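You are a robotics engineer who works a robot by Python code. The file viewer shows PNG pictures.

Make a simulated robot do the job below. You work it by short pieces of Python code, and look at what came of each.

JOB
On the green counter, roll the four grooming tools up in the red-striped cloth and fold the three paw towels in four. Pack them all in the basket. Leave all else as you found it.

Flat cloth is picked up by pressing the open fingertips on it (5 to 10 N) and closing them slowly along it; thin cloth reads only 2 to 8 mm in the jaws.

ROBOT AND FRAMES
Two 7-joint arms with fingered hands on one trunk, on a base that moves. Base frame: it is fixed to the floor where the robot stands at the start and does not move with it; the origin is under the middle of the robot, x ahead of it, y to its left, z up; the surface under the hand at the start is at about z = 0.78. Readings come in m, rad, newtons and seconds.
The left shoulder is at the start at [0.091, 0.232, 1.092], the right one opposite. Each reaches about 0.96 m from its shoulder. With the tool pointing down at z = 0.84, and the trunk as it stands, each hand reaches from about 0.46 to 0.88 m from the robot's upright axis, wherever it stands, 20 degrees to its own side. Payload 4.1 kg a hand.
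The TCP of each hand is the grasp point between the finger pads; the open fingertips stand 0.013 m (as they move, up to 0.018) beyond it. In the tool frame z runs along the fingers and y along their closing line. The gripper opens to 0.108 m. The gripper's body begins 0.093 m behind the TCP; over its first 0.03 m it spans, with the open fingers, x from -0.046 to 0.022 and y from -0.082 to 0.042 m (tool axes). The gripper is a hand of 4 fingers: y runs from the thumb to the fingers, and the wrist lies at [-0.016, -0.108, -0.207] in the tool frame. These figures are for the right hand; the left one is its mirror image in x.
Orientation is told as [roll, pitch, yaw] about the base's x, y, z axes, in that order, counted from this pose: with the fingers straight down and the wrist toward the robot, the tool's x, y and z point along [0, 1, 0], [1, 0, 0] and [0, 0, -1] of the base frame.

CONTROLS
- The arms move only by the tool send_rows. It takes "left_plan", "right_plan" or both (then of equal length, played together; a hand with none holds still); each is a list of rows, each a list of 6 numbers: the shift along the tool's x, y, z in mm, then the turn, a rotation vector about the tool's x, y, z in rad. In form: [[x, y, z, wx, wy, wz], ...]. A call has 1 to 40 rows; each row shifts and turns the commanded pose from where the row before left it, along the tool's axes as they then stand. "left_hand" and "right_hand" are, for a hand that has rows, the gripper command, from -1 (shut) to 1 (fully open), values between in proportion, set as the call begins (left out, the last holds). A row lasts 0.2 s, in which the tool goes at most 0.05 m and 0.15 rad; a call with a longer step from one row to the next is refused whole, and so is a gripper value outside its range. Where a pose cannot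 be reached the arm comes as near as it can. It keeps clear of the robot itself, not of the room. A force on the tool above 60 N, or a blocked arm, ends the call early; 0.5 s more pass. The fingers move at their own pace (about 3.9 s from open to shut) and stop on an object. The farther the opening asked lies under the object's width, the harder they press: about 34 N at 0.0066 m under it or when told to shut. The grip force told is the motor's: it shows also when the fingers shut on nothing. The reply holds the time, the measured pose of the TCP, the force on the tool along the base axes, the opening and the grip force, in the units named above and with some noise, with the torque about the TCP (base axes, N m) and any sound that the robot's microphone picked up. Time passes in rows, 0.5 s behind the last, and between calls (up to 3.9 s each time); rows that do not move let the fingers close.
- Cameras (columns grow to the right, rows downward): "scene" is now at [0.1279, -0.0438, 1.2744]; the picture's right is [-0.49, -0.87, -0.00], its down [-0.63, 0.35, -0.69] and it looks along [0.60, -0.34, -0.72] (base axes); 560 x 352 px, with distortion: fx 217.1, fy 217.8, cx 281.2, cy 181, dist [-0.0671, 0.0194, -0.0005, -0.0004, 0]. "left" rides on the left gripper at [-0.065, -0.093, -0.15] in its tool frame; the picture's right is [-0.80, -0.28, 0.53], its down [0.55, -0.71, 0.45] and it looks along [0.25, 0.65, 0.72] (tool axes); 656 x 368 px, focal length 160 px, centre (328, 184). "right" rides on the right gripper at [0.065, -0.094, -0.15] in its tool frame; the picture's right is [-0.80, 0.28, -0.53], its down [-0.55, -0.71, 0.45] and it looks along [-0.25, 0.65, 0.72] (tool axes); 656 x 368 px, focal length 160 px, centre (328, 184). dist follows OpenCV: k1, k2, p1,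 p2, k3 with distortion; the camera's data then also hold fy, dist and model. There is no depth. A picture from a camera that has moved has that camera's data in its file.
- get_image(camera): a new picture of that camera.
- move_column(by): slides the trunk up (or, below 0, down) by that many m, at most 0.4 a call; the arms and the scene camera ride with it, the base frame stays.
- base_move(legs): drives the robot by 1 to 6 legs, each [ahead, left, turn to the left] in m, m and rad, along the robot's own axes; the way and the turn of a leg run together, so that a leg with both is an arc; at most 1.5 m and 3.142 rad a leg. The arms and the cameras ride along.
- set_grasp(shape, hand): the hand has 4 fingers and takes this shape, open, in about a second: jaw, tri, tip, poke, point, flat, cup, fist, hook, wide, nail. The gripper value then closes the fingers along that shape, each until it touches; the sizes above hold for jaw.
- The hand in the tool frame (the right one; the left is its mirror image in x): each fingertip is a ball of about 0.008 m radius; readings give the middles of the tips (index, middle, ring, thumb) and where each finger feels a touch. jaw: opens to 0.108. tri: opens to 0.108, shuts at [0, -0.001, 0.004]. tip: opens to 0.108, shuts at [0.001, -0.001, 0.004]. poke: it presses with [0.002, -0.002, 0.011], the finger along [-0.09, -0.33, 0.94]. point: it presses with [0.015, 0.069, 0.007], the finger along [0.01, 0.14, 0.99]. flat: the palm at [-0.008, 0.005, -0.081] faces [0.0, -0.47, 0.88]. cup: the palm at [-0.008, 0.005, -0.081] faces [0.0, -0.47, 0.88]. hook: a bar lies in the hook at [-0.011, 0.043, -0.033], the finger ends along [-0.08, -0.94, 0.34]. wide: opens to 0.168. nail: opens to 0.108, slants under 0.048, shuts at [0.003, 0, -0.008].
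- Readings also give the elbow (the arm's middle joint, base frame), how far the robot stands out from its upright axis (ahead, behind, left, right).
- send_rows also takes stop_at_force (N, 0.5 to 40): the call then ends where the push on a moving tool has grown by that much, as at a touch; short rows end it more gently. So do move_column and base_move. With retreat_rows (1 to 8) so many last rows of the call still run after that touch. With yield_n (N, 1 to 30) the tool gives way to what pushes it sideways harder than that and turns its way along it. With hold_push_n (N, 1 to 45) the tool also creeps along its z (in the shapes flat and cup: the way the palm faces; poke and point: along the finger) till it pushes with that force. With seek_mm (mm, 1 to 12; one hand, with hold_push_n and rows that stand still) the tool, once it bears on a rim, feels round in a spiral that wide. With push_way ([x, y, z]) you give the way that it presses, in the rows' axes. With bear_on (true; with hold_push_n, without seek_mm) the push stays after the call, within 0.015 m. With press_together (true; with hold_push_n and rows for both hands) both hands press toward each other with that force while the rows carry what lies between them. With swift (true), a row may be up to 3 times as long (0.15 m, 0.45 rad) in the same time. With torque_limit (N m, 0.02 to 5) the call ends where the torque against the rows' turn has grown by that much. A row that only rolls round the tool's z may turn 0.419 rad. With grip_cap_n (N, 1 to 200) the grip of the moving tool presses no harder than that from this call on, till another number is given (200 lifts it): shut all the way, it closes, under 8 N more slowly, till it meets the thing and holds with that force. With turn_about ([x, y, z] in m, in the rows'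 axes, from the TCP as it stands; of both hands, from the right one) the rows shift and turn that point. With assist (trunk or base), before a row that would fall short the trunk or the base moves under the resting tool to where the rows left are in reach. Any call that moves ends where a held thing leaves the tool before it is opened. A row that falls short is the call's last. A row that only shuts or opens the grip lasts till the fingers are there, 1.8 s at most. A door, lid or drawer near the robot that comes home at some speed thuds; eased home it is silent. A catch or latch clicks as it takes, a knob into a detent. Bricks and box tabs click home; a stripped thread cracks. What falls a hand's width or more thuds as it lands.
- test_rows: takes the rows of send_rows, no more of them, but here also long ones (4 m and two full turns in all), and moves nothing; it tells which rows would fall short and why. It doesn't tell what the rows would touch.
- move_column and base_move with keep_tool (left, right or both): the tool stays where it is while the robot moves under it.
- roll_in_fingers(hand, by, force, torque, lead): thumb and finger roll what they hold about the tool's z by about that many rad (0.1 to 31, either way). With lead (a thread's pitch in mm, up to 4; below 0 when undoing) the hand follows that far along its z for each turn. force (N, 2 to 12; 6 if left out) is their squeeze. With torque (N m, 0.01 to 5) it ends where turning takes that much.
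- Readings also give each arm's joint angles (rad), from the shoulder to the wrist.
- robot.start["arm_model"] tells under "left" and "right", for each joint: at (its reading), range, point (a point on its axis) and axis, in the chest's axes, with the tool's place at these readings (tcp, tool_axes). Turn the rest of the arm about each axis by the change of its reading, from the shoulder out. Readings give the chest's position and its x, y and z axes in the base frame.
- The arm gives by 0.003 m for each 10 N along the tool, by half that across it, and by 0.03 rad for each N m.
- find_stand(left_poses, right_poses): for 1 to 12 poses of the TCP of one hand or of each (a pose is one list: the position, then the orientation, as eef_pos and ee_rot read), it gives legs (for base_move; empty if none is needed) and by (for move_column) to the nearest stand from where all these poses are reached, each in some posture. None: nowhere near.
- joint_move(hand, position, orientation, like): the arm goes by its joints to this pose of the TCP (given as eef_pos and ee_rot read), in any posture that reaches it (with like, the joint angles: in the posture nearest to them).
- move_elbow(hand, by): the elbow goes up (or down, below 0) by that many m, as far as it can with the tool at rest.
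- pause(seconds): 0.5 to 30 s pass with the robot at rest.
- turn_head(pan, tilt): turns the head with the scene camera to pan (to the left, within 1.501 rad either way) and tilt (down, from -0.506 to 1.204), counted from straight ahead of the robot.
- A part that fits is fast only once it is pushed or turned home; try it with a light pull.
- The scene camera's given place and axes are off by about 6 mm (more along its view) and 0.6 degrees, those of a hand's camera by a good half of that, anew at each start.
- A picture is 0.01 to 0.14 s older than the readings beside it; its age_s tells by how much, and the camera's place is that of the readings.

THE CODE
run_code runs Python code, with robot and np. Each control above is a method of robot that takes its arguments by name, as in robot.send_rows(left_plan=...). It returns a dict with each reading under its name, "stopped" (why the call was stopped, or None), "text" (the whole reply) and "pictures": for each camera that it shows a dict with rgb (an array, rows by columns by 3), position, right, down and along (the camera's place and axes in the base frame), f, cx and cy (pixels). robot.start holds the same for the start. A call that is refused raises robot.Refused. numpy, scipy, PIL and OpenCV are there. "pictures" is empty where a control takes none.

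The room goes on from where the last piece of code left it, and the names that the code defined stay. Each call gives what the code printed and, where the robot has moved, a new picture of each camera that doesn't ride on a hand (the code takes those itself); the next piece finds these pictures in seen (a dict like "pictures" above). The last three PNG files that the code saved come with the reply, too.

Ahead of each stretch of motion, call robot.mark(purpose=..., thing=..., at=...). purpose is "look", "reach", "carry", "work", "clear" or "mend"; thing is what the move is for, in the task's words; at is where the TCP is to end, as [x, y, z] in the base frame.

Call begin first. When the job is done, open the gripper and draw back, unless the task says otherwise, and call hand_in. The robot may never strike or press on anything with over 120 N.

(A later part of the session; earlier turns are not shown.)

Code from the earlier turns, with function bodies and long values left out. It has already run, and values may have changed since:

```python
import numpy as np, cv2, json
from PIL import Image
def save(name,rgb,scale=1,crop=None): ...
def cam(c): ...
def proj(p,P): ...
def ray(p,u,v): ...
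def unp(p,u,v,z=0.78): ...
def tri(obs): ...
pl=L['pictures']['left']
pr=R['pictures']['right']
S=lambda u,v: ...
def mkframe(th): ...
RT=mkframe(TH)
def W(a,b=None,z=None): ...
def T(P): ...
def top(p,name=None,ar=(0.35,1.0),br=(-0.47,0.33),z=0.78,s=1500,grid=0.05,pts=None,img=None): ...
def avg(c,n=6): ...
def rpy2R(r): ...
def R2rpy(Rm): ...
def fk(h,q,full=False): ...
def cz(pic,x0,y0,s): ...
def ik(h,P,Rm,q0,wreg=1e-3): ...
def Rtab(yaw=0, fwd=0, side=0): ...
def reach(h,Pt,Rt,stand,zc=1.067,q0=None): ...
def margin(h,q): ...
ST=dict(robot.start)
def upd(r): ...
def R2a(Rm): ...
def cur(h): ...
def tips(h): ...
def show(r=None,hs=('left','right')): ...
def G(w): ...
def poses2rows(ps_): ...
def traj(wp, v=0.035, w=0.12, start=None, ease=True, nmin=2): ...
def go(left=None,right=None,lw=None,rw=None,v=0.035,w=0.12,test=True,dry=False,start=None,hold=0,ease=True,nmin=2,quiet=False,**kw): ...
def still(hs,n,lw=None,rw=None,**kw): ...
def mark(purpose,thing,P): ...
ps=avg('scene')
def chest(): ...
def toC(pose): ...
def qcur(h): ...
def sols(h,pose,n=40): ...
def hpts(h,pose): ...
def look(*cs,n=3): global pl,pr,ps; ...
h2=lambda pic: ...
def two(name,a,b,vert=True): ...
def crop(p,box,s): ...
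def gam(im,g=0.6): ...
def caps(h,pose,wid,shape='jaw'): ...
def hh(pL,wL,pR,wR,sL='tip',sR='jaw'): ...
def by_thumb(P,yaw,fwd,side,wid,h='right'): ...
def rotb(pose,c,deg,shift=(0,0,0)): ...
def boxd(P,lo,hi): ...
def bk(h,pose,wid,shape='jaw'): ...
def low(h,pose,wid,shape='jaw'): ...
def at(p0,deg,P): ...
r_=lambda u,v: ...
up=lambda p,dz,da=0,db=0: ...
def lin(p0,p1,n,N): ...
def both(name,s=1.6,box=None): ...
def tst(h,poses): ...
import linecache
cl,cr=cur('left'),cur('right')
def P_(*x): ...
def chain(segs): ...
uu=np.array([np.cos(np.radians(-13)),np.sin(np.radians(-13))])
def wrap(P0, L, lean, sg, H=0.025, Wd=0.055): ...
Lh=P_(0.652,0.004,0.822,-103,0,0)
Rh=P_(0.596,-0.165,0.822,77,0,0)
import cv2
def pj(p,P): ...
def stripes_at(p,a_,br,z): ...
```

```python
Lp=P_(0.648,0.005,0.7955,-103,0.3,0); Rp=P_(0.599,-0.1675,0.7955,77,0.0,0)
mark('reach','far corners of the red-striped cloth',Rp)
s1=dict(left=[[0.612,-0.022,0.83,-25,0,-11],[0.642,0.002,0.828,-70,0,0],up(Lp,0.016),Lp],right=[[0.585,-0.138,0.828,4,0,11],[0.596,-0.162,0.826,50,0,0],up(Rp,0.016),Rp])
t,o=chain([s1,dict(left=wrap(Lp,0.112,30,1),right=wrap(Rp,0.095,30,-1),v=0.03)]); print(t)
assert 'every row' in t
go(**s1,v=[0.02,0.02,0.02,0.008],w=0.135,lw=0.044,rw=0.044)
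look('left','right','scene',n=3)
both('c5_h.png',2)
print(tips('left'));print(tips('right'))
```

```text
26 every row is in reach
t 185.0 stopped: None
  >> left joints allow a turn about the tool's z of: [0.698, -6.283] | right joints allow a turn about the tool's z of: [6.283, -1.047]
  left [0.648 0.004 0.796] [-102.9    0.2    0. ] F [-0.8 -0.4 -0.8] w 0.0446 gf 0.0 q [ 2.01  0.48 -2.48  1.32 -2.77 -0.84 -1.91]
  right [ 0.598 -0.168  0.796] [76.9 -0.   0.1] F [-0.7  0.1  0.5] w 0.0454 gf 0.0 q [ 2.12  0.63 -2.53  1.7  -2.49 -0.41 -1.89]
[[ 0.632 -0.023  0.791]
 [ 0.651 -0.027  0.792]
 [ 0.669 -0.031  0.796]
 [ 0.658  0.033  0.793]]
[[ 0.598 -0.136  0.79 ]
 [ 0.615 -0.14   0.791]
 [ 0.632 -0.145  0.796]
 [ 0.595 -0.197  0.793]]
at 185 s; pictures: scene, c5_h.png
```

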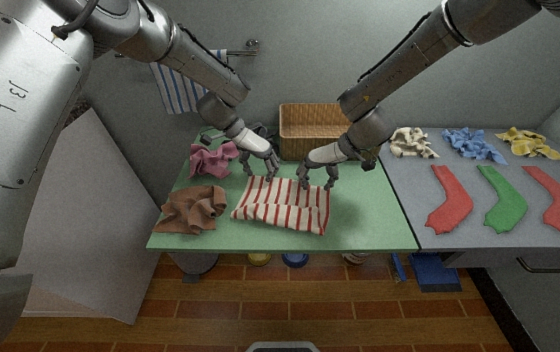

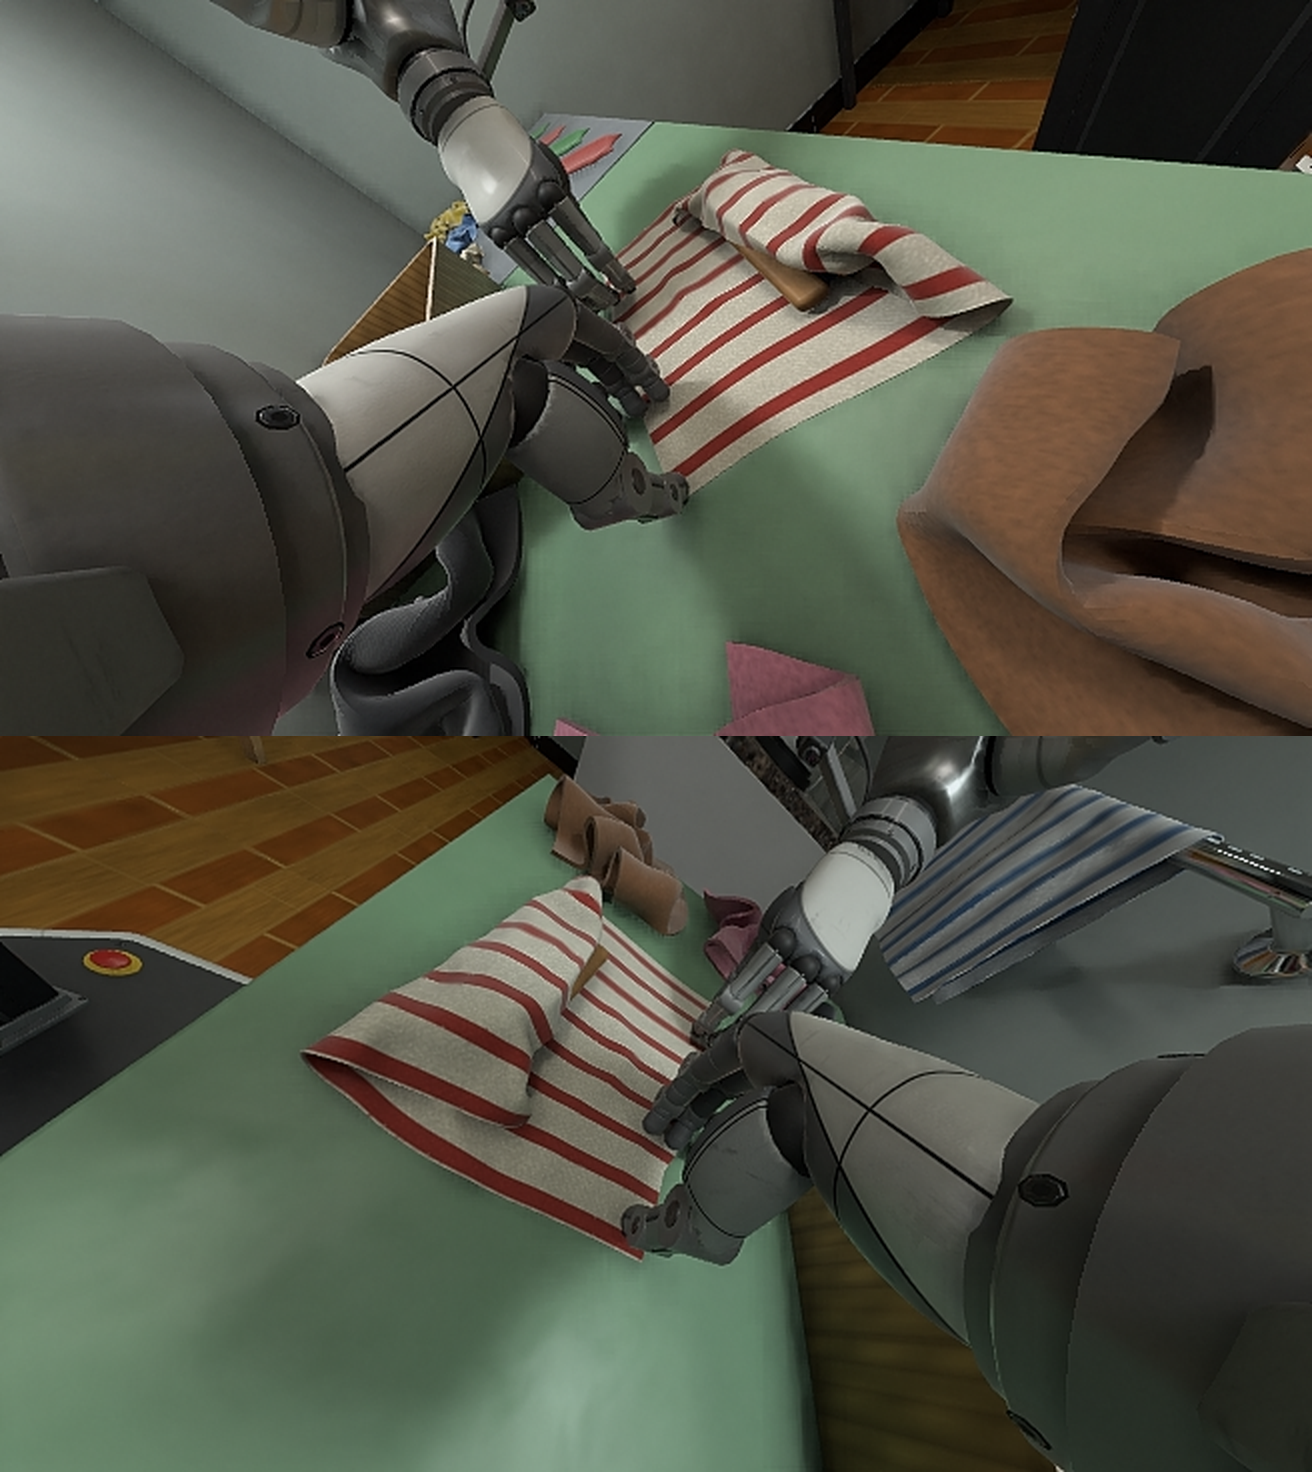

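```python
a=top(pl,None,(0.58,0.70),(-0.06,0.08),0.783,5000,0.01,pts=tips('left'))
b=top(pr,None,(0.53,0.65),(-0.24,-0.10),0.783,5000,0.01,pts=tips('right'))
Image.fromarray(np.hstack([a,b])).save('c5_t.png')
both('c5_z.png',6,((280,160,400,280),(270,160,390,280)))
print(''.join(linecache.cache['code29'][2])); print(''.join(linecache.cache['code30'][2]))
```

```text
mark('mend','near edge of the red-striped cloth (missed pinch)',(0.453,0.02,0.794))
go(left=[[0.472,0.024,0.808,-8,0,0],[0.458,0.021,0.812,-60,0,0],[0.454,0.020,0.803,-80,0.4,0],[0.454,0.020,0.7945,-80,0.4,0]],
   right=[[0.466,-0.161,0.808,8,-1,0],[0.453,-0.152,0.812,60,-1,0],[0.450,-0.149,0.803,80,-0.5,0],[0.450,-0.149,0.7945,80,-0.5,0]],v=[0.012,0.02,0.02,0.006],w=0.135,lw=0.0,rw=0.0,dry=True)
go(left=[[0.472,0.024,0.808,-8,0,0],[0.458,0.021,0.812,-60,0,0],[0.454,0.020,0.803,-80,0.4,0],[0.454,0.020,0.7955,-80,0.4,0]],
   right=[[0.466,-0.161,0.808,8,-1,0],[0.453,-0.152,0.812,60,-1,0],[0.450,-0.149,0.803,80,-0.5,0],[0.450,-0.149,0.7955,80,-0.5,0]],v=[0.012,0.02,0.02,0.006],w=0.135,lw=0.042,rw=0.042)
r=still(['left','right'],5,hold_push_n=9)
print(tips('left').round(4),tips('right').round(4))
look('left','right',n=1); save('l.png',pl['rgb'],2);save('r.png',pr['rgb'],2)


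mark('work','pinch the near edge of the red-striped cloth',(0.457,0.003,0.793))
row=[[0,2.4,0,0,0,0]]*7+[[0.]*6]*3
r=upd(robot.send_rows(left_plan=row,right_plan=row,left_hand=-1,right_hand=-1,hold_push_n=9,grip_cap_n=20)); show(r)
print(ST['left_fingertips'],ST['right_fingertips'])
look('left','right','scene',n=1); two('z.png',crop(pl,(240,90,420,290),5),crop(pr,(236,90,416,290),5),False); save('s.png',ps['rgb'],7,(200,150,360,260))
at 185 s; pictures: c5_t.png, c5_z.png
```

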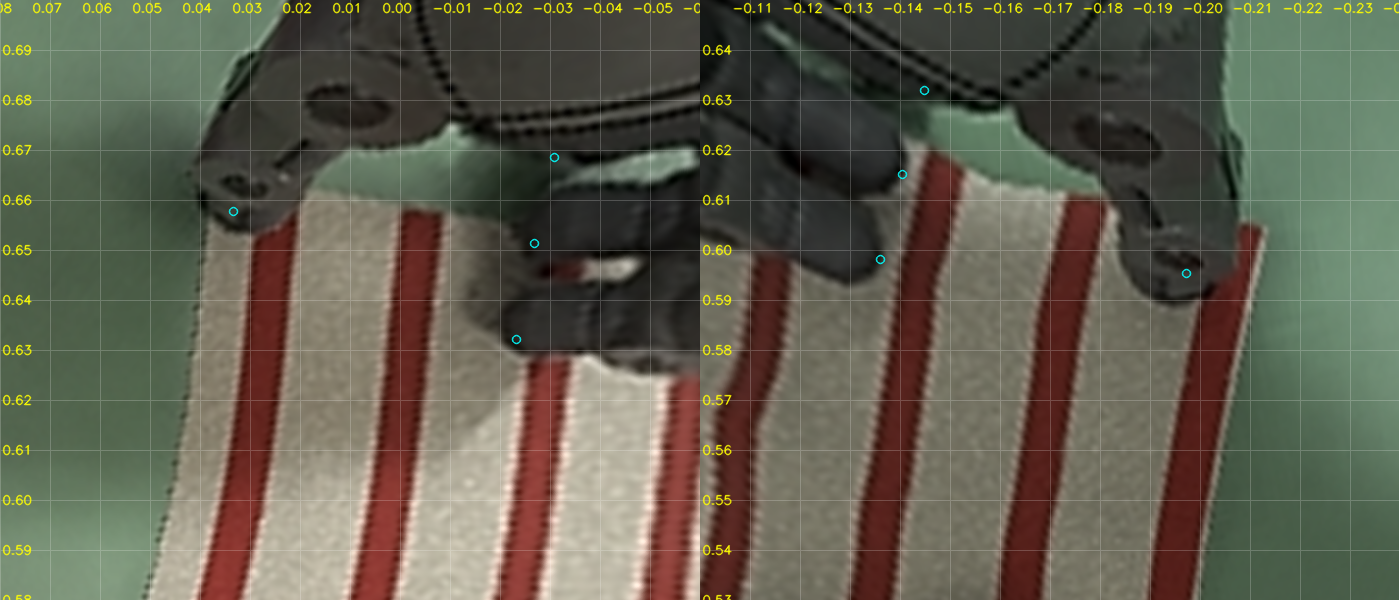

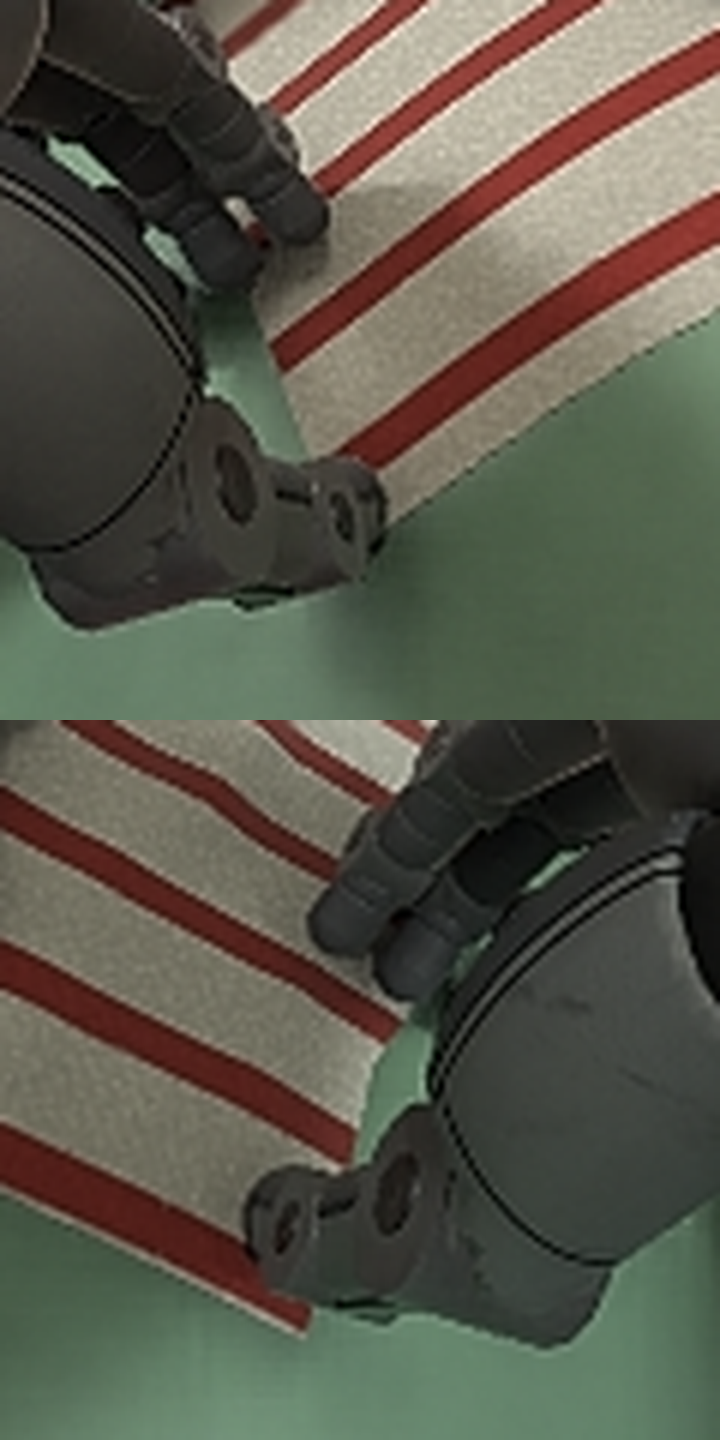

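```python
cl=cur('left')
mark('work','pinch the far edge of the red-striped cloth',(0.603,-0.151,0.793))
go(left=[P_(0.642,0.003,0.7962,-103,0.3,0)],nmin=1,ease=False,quiet=True)
r=still(['left','right'],5,hold_push_n=9)
row=[[0,2.5,0,0,0,0]]*7+[[0.]*6]*3
r=upd(robot.send_rows(left_plan=row,right_plan=row,left_hand=-1,right_hand=-1,hold_push_n=9,grip_cap_n=20)); show(r)
print(ST['left_fingertips'],ST['right_fingertips'])
look('left','right','scene',n=2)
both('c6_z.png',4,((240,60,520,280),(136,60,416,280)))
```

```text
t 186.9 stopped: None
  >> left_mean force: [-0.53, -1.2, 7.62] | left_touch: [-, -, -, [-0.0012, -0.034, 0.0127]] | right_mean force: [-0.59, 0.22, 7.03] | right_touch: [-, -, -, [0.0017, -0.0347, 0.0131]] | left joints allow a turn about the tool's z of: [0.698, -6.283] | right joints allow a turn about the tool's z of: [6.283, -1.047]
  left [0.642 0.003 0.794] [-103.     0.2    0.2] F [-0.3 -1.8 10.1] w 0.045 gf 0.0 q [ 2.01  0.48 -2.48  1.34 -2.76 -0.82 -1.92]
  right [ 0.598 -0.168  0.793] [77.1 -0.1 -0.1] F [-1.   0.5 10.2] w 0.0439 gf 0.0 q [ 2.11  0.62 -2.53  1.7  -2.49 -0.4  -1.89]
t 189.4 stopped: None
  >> left_mean force: [-1.01, -2.2, 8.89] | left_touch: [-, -, -, [-0.0051, -0.0113, 0.014]] | right_mean force: [1.48, 2.3, 8.66] | left joints allow a turn about the tool's z of: [0.698, -6.283] | right joints allow a turn about the tool's z of: [6.283, -1.047]
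  left [ 0.638 -0.013  0.794] [-102.9    0.1    0.2] F [ 0.5 -1.5  9.8] w 0.0 gf 3.6 q [ 2.03  0.46 -2.46  1.35 -2.75 -0.8  -1.9 ]
  right [ 0.603 -0.149  0.793] [77.1  0.2 -0.1] F [-0.3  5.   8.1] w 0.0 gf 20.0 q [ 2.11  0.59 -2.51  1.67 -2.48 -0.4  -1.87]
[[-0.0091, 0.0103, 0.0034], [0.01, 0.009, 0.005], [0.028, 0.0, -0.0001], [-0.0015, -0.0062, 0.0042]] [[0.0089, 0.0105, 0.0041], [-0.0093, 0.0059, 0.0053], [-0.0279, 0.0011, -0.0002], [0.0024, -0.0042, 0.0031]]
at 190 s; pictures: scene, c6_z.png
```

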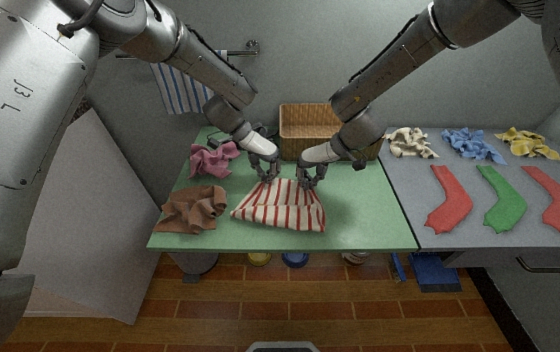

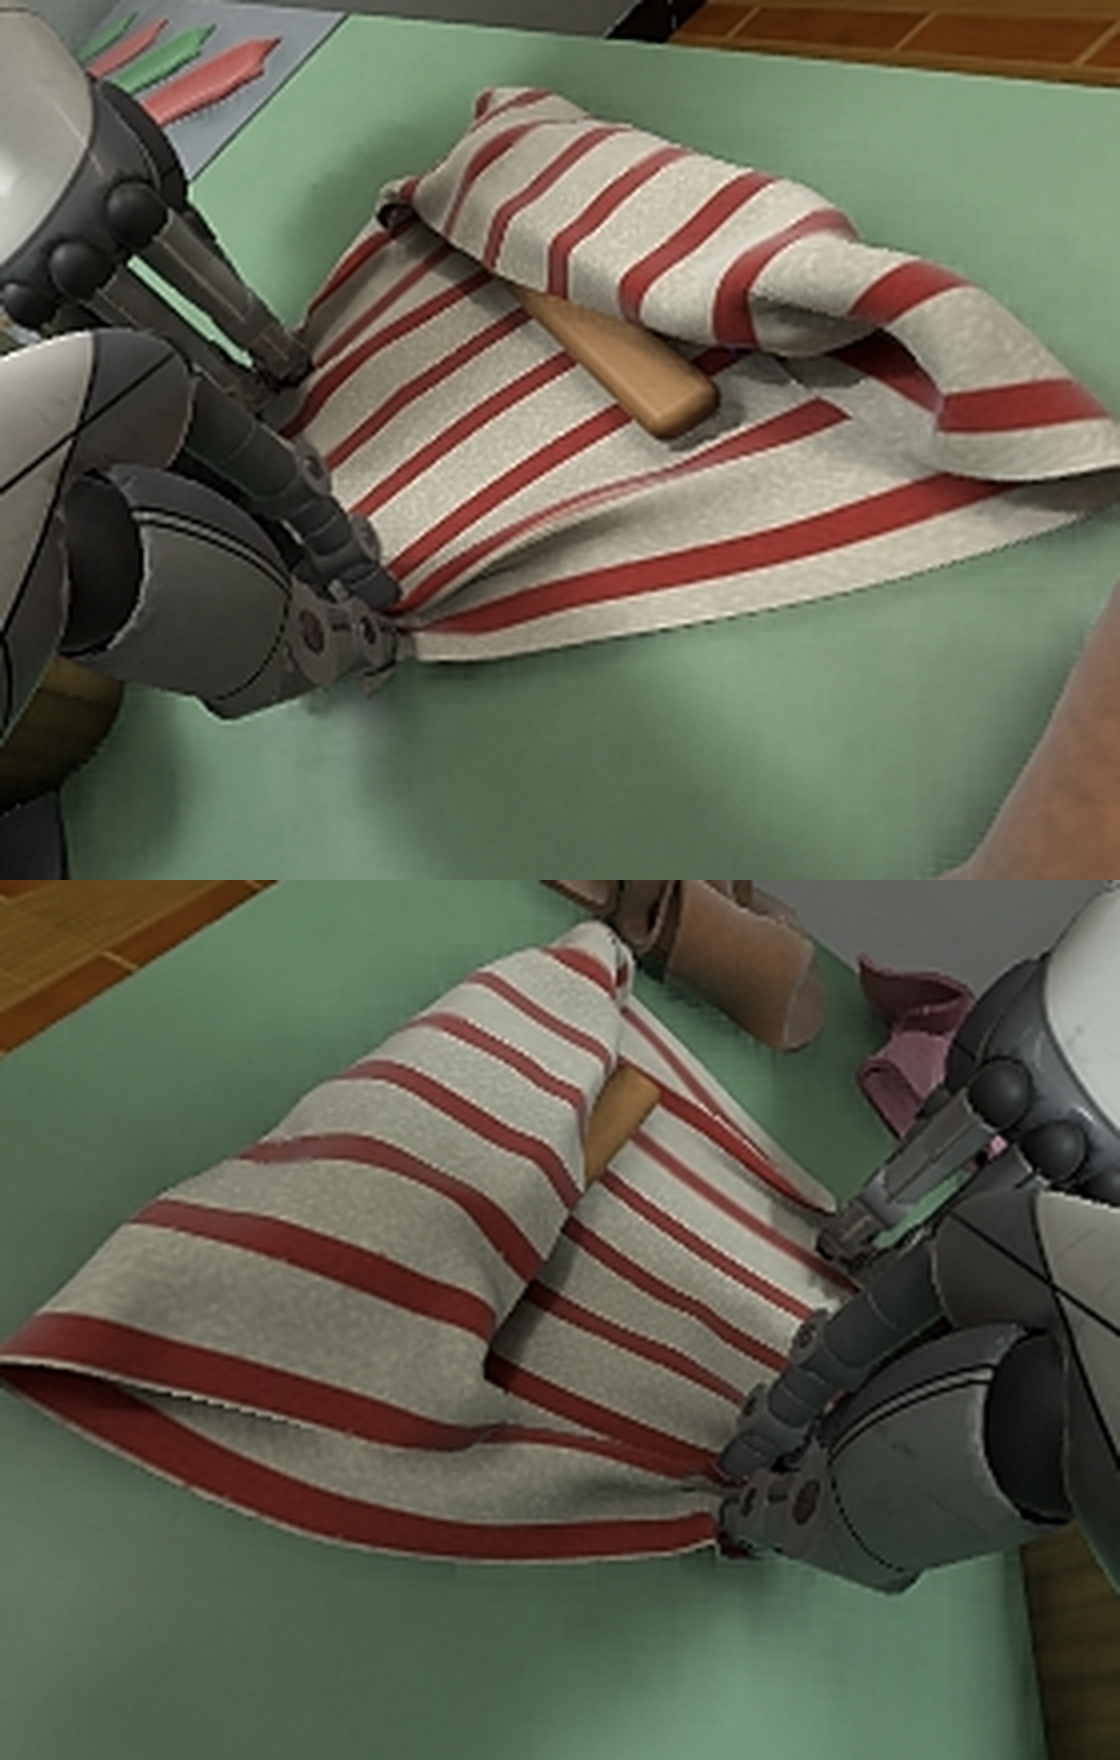

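```python
Lp=cur('left');Rp=cur('right'); Lp[3:]=(-103,0,0);Rp[3:]=(77,0,0)
def wrap(P0,L,lean,sg,H=0.028):
    o=[]
    def pt(s,z,f): return P_(*(P0[:2]+uu*(s-L)),0.786+z,P0[3],0,sg*lean*f)
    o.append(pt(L*np.cos(0.5),L*np.sin(0.5),0.12)); o.append(pt(L*np.cos(1.1),L*np.sin(1.1),0.3))
    r=L-H
    o.append(pt(r*np.cos(1.9),H+r*np.sin(1.9),0.55)); o.append(pt(r*np.cos(2.6),H+r*np.sin(2.6),0.8)); o.append(pt(-r,H,0.95)); o.append(pt(-r+0.005,0.015,1))
    return o
WL=wrap(Lp,0.106,30,1);WR=wrap(Rp,0.094,30,-1)
print(np.array(WL),np.array(WR))
mark('work','roll the red-striped cloth round the grooming tools',WR[2])
go(left=WL[:3],right=WR[:3],v=0.018)
look('left','right','scene',n=2)
both('c7_z.png',3,((200,40,580,340),(76,40,456,340)))
save('c7_s.png',ps['rgb'],6,(200,130,380,260))
```

```text
[[   0.626   -0.011    0.837 -103.       0.       3.6  ]
 [   0.582   -0.       0.88  -103.       0.       9.   ]
 [   0.511    0.016    0.888 -103.       0.      16.5  ]
 [   0.47     0.025    0.854 -103.       0.      24.   ]
 [   0.459    0.028    0.814 -103.       0.      28.5  ]
 [   0.464    0.027    0.801 -103.       0.      30.   ]] [[  0.592  -0.146   0.831  77.      0.     -3.6  ]
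 [  0.553  -0.137   0.87   77.      0.     -9.   ]
 [  0.491  -0.123   0.876  77.      0.    -16.5  ]
 [  0.456  -0.115   0.848  77.      0.    -24.   ]
 [  0.447  -0.113   0.814  77.      0.    -28.5  ]
 [  0.452  -0.114   0.801  77.      0.    -30.   ]]
t 193.0 stopped: None
  >> left joints allow a turn about the tool's z of: [0.873, -6.283] | right joints allow a turn about the tool's z of: [6.109, -1.396]
  left [0.51  0.016 0.884] [-103.2    0.2   16.3] F [-0.6 -4.6 -1.7] w 0.0 gf 19.9 q [ 2.35  0.82 -2.44  2.09 -2.64 -0.3  -2.21]
  right [ 0.49  -0.125  0.873] [ 77.1  -0.  -16.5] F [-0.4  3.5  1.1] w 0.0 gf 19.8 q [ 2.29  0.84 -2.23  2.25 -2.39  0.26 -2.05]
at 198 s; pictures: scene, c7_z.png, c7_s.png
```

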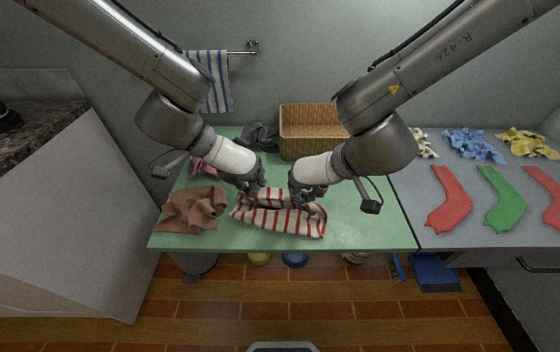

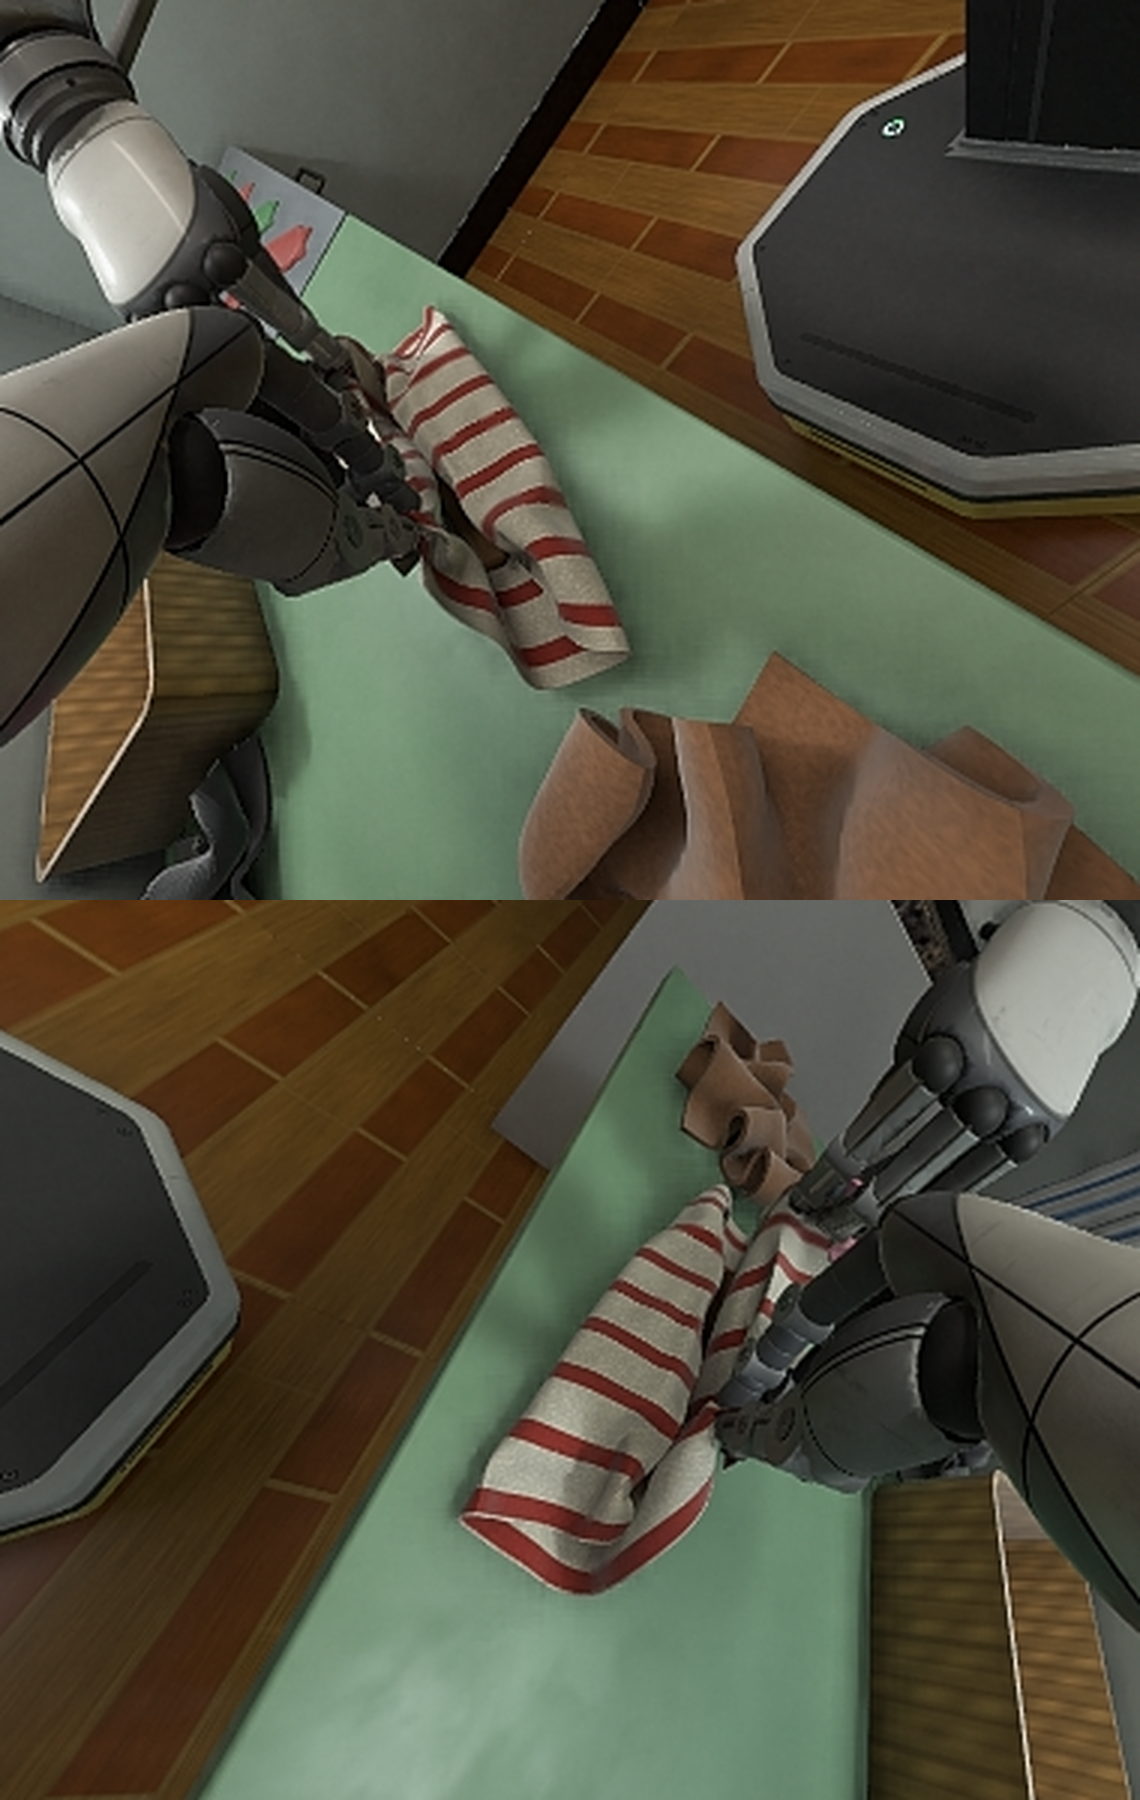

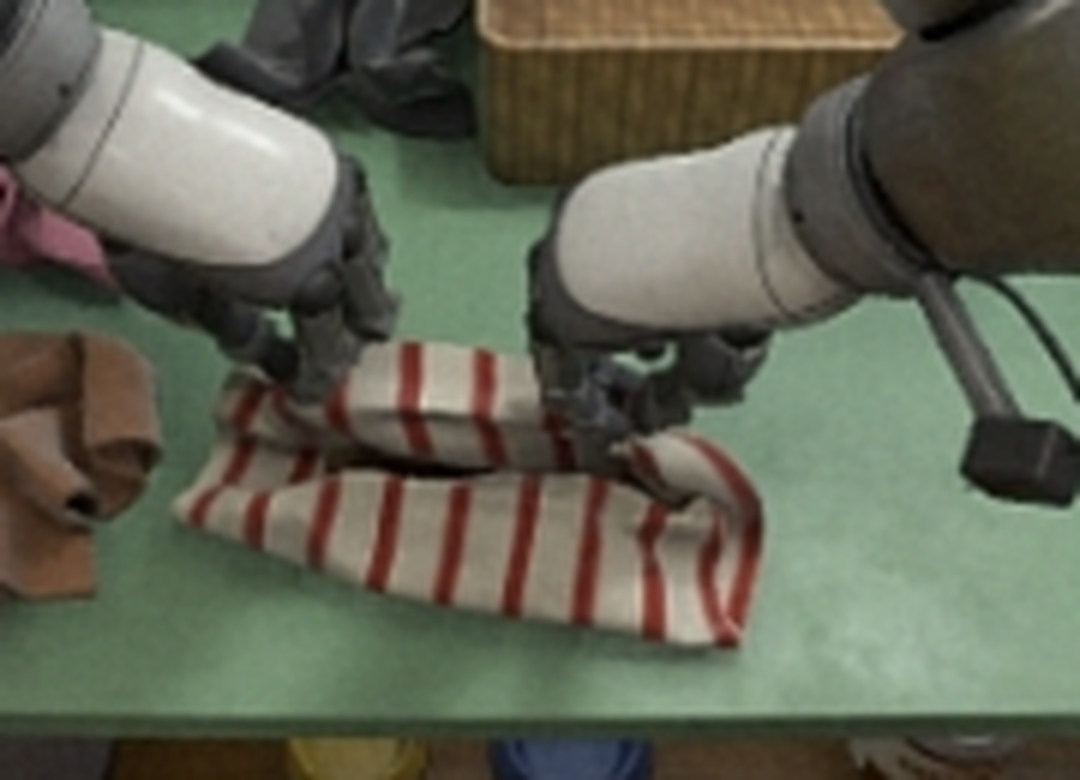

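```python
EL=[P_(0.470,0.024,0.853,-103,0,23),P_(0.453,0.028,0.815,-103,0,28)]
ER=[P_(0.452,-0.115,0.846,77,0,-23),P_(0.434,-0.111,0.813,77,0,-28)]
mark('work','roll the red-striped cloth round the grooming tools',ER[-1])
go(left=EL,right=ER,v=0.016)
look('left','right','scene',n=2)
both('c8_z.png',3,((200,40,580,340),(76,40,456,340)))
save('c8_s.png',ps['rgb'],6,(200,140,380,270))
```

```text
t 200.8 stopped: None
  >> left joints allow a turn about the tool's z of: [1.222, -0.524] | right joints allow a turn about the tool's z of: [0.0, -1.047]
  left [0.453 0.028 0.815] [-103.1   -0.    28. ] F [-0.6 -2.6  0.9] w 0.0 gf 20.1 q [ 1.96  1.07 -2.13  2.38 -2.64  0.23 -2.6 ]
  right [ 0.435 -0.11   0.812] [ 76.9  -0.  -27.9] F [0.5 2.4 1.5] w 0.0 gf 20.0 q [ 1.86  0.78 -1.85  2.52 -2.63  0.99 -2.05]
at 201 s; pictures: scene, c8_z.png, c8_s.png
```

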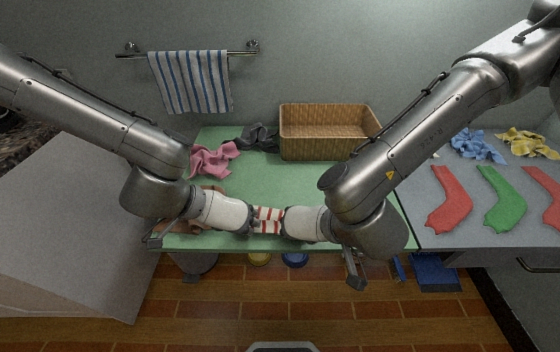

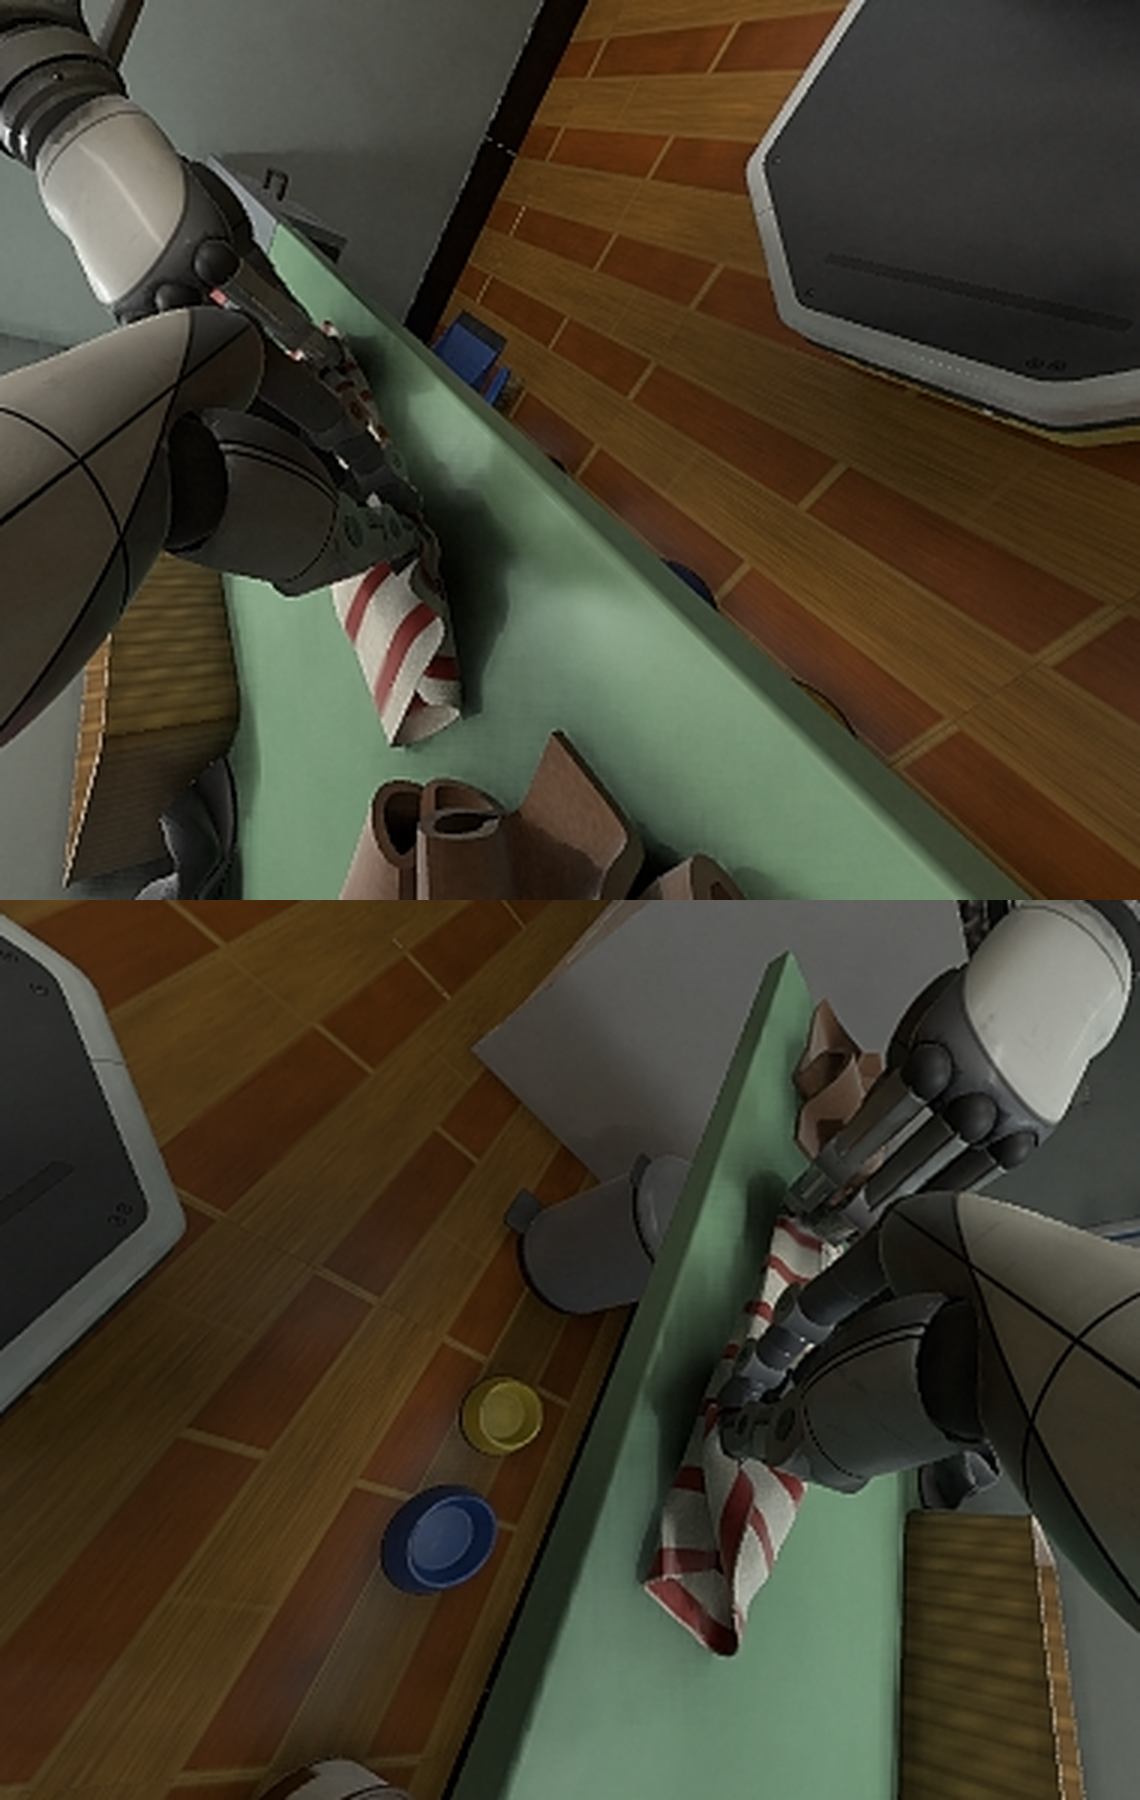

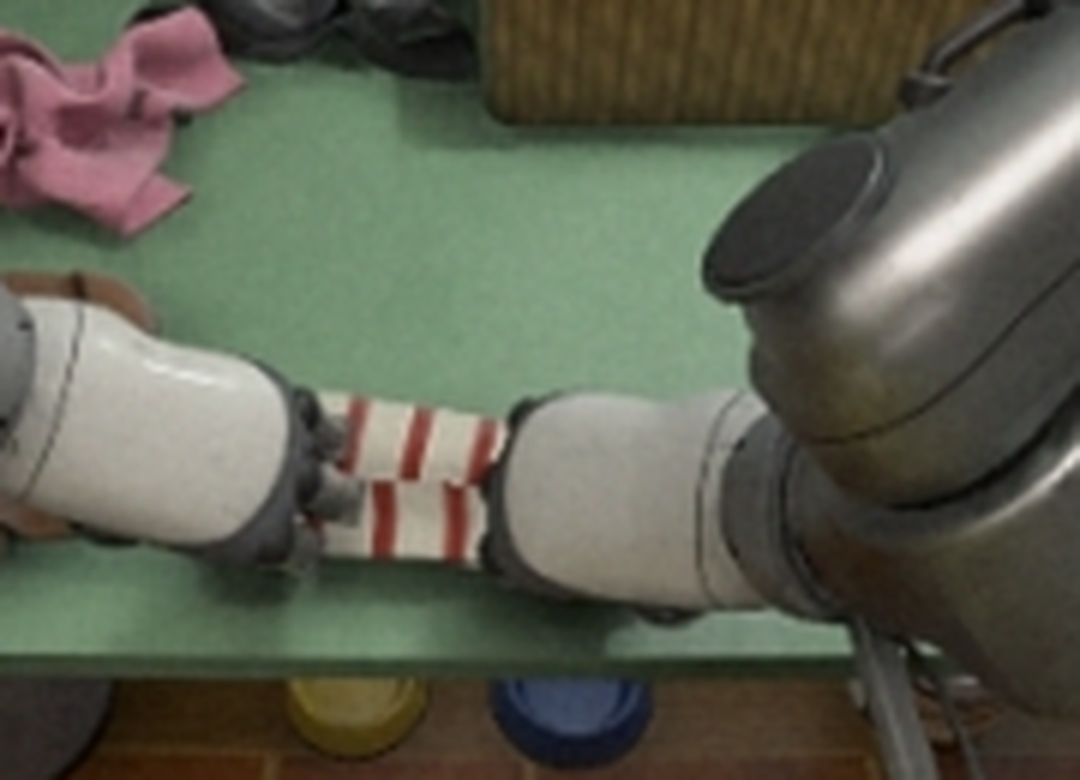

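```python
look('left','right','scene',n=4)
print(cur('left'),cur('right')); print(tips('left'));print(tips('right'))
a=top(ps,None,(0.38,0.58),(-0.22,0.12),0.81,3000,0.02)
Image.fromarray(a).save('c9_ts.png')
two('c9_z.png',crop(dict(rgb=gam(pl['rgb'],0.6)) if False else pl,(270,120,400,300),6),crop(pr,(256,120,386,300),6),False)
```

```text
[   0.453    0.028    0.815 -103.132   -0.      28.018] [  0.435  -0.11    0.812  76.891  -0.    -27.903]
[[0.444 0.019 0.806]
 [0.462 0.018 0.815]
 [0.477 0.02  0.829]
 [0.452 0.029 0.812]]
[[ 0.431 -0.099  0.805]
 [ 0.447 -0.108  0.811]
 [ 0.459 -0.116  0.826]
 [ 0.433 -0.114  0.808]]
at 201 s; pictures: c9_ts.png, c9_z.png
```

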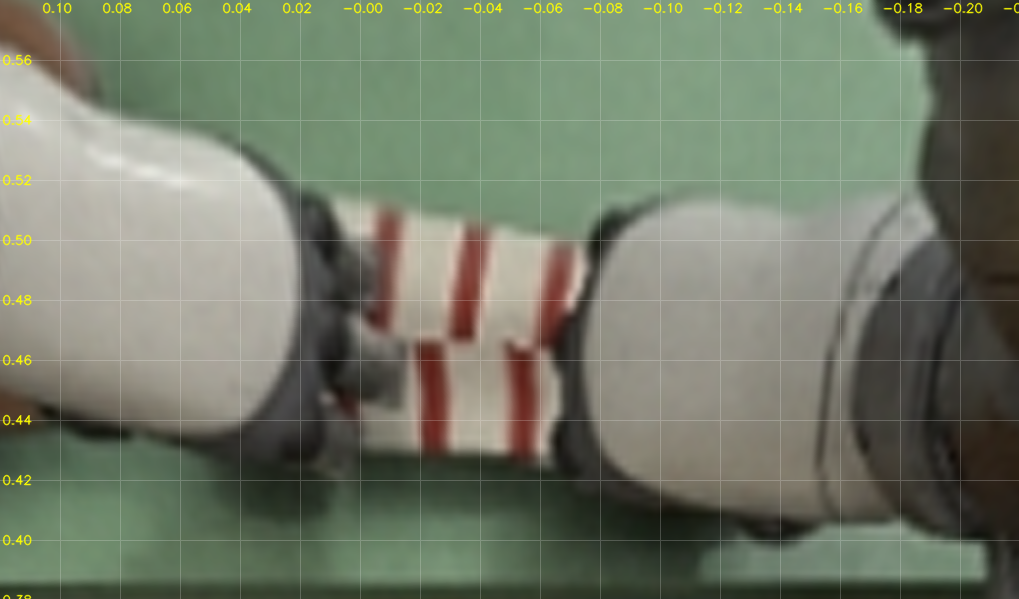

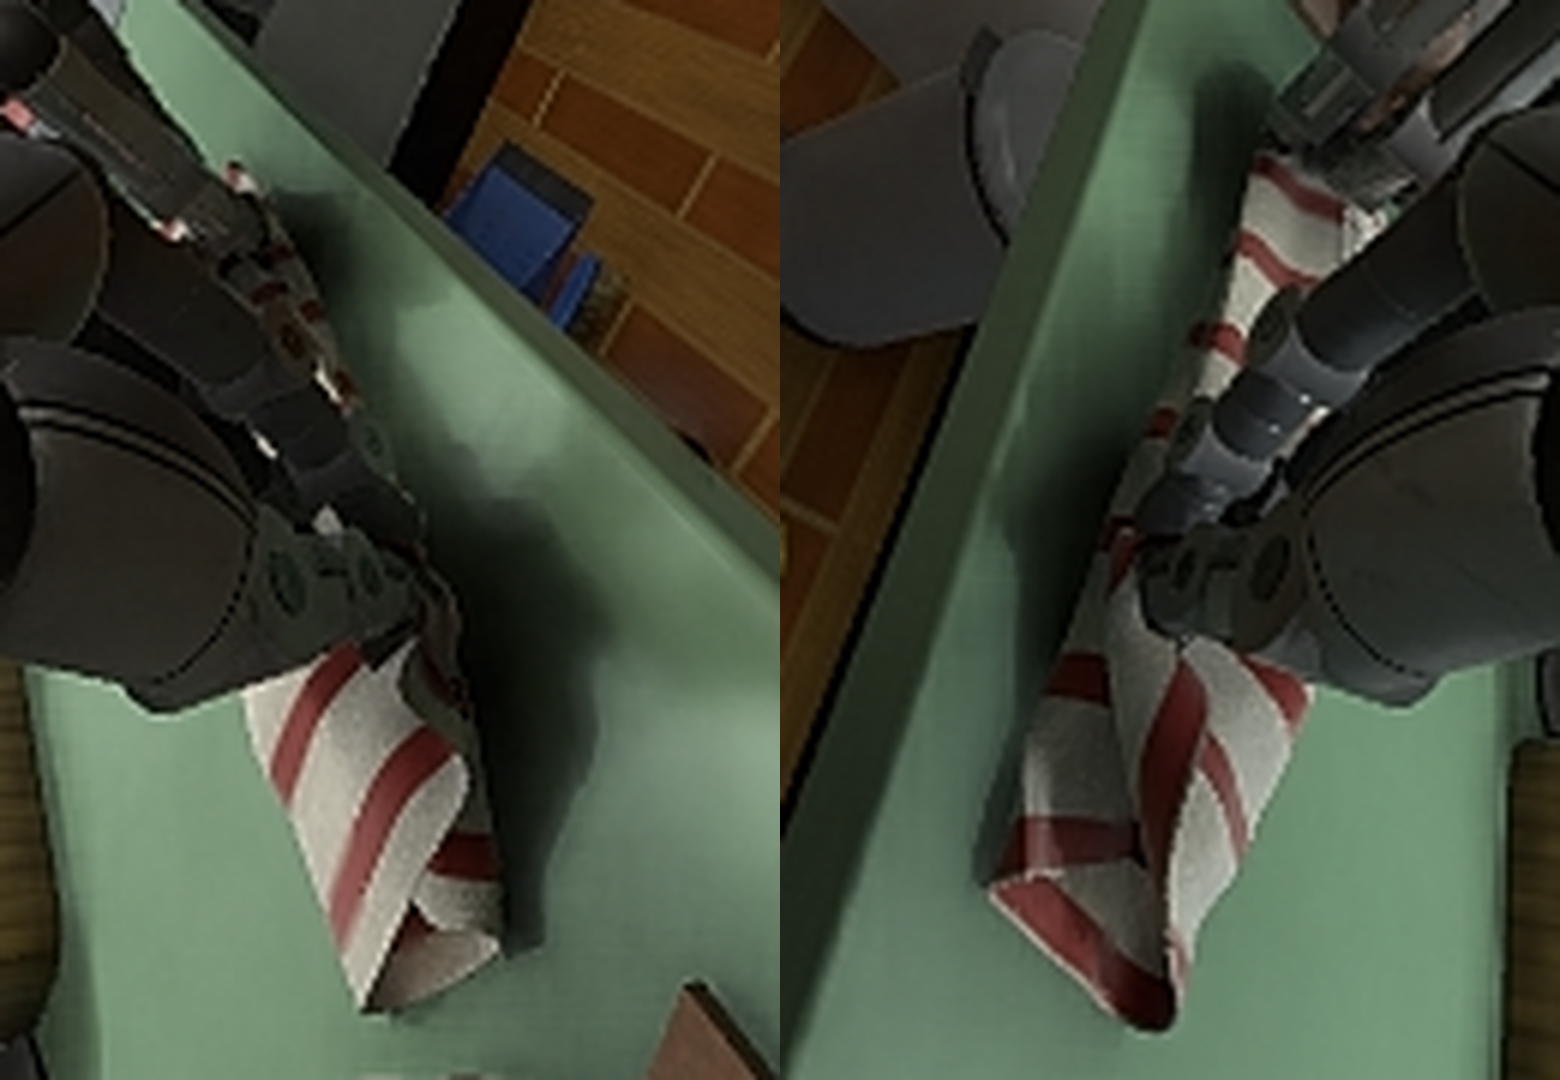

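```python
EL=[P_(0.452,0.030,0.802,-103,0,28)]
ER=[P_(0.436,-0.112,0.802,77,0,-26)]
print(low('left',EL[0],0.0),low('right',ER[0],0.0))
CL=[P_(0.450,0.040,0.815,-103,0,26),P_(0.465,0.050,0.86,-92,0,14),P_(0.50,0.05,0.885,-60,0,0)]
CR=[P_(0.436,-0.122,0.815,77,0,-24),P_(0.450,-0.135,0.86,66,0,-14),P_(0.485,-0.15,0.885,35,0,0)]
t,o=chain([dict(left=EL,right=ER),dict(left=CL,right=CR,v=0.02)]); print(t)
print([hh(a,0.03,b,0.03,'jaw','jaw')[0] for a,b in zip(o[1]['left'],o[1]['right'])])
```

```text
0.7847 0.785
10 every row is in reach
[np.float64(0.0415), np.float64(0.0609), np.float64(0.0705), np.float64(0.077), np.float64(0.0814), np.float64(0.0847), np.float64(0.0891), np.float64(0.0947), np.float64(0.1017), np.float64(0.1101)]
at 201 s; pictures: scene
```

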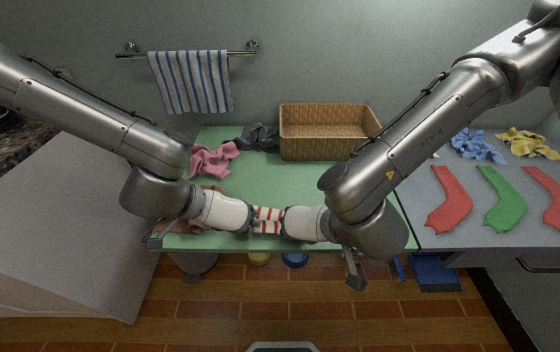

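```python
mark('work','roll the red-striped cloth round the grooming tools',ER[-1])
go(left=EL,right=ER,v=0.005,ease=False,stop_at_force=7)
mark('clear','red-striped cloth',CR[-1])
still(['left','right'],4,lw=0.028,rw=0.028)
look('left','right','scene',n=2)
both('d0_z.png',4,((240,100,460,320),(196,100,416,320)))
save('d0_s.png',ps['rgb'],6,(200,160,380,270))
```

```text
t 201.9 stopped: None
  >> left joints allow a turn about the tool's z of: [1.222, -0.524] | right joints allow a turn about the tool's z of: [0.175, -1.047]
  left [0.452 0.029 0.802] [-102.7    0.1   27.9] F [-1.8 -4.5  0.1] w 0.0 gf 20.1 q [ 1.88  1.08 -2.09  2.36 -2.59  0.24 -2.69]
  right [ 0.436 -0.111  0.803] [ 77.3   0.1 -26.1] F [-0.8  5.4  3.5] w 0.0 gf 20.2 q [ 1.8   0.82 -1.82  2.49 -2.61  0.95 -2.12]
t 204.7 stopped: None
  >> left_mean force: [-1.74, -0.37, -0.32] | right_mean force: [0.9, 1.92, 0.98] | left joints allow a turn about the tool's z of: [1.222, -0.524] | right joints allow a turn about the tool's z of: [0.175, -1.047]
  left [0.452 0.03  0.802] [-102.6    0.1   27.9] F [-1.3 -0.5 -0.4] w 0.0252 gf 0.0 q [ 1.88  1.08 -2.09  2.36 -2.59  0.25 -2.69]
  right [ 0.436 -0.11   0.804] [ 77.3   0.1 -26.1] F [0.1 1.7 1. ] w 0.0295 gf 0.1 q [ 1.8   0.81 -1.82  2.49 -2.6   0.95 -2.12]
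at 205 s; pictures: scene, d0_z.png, d0_s.png
```

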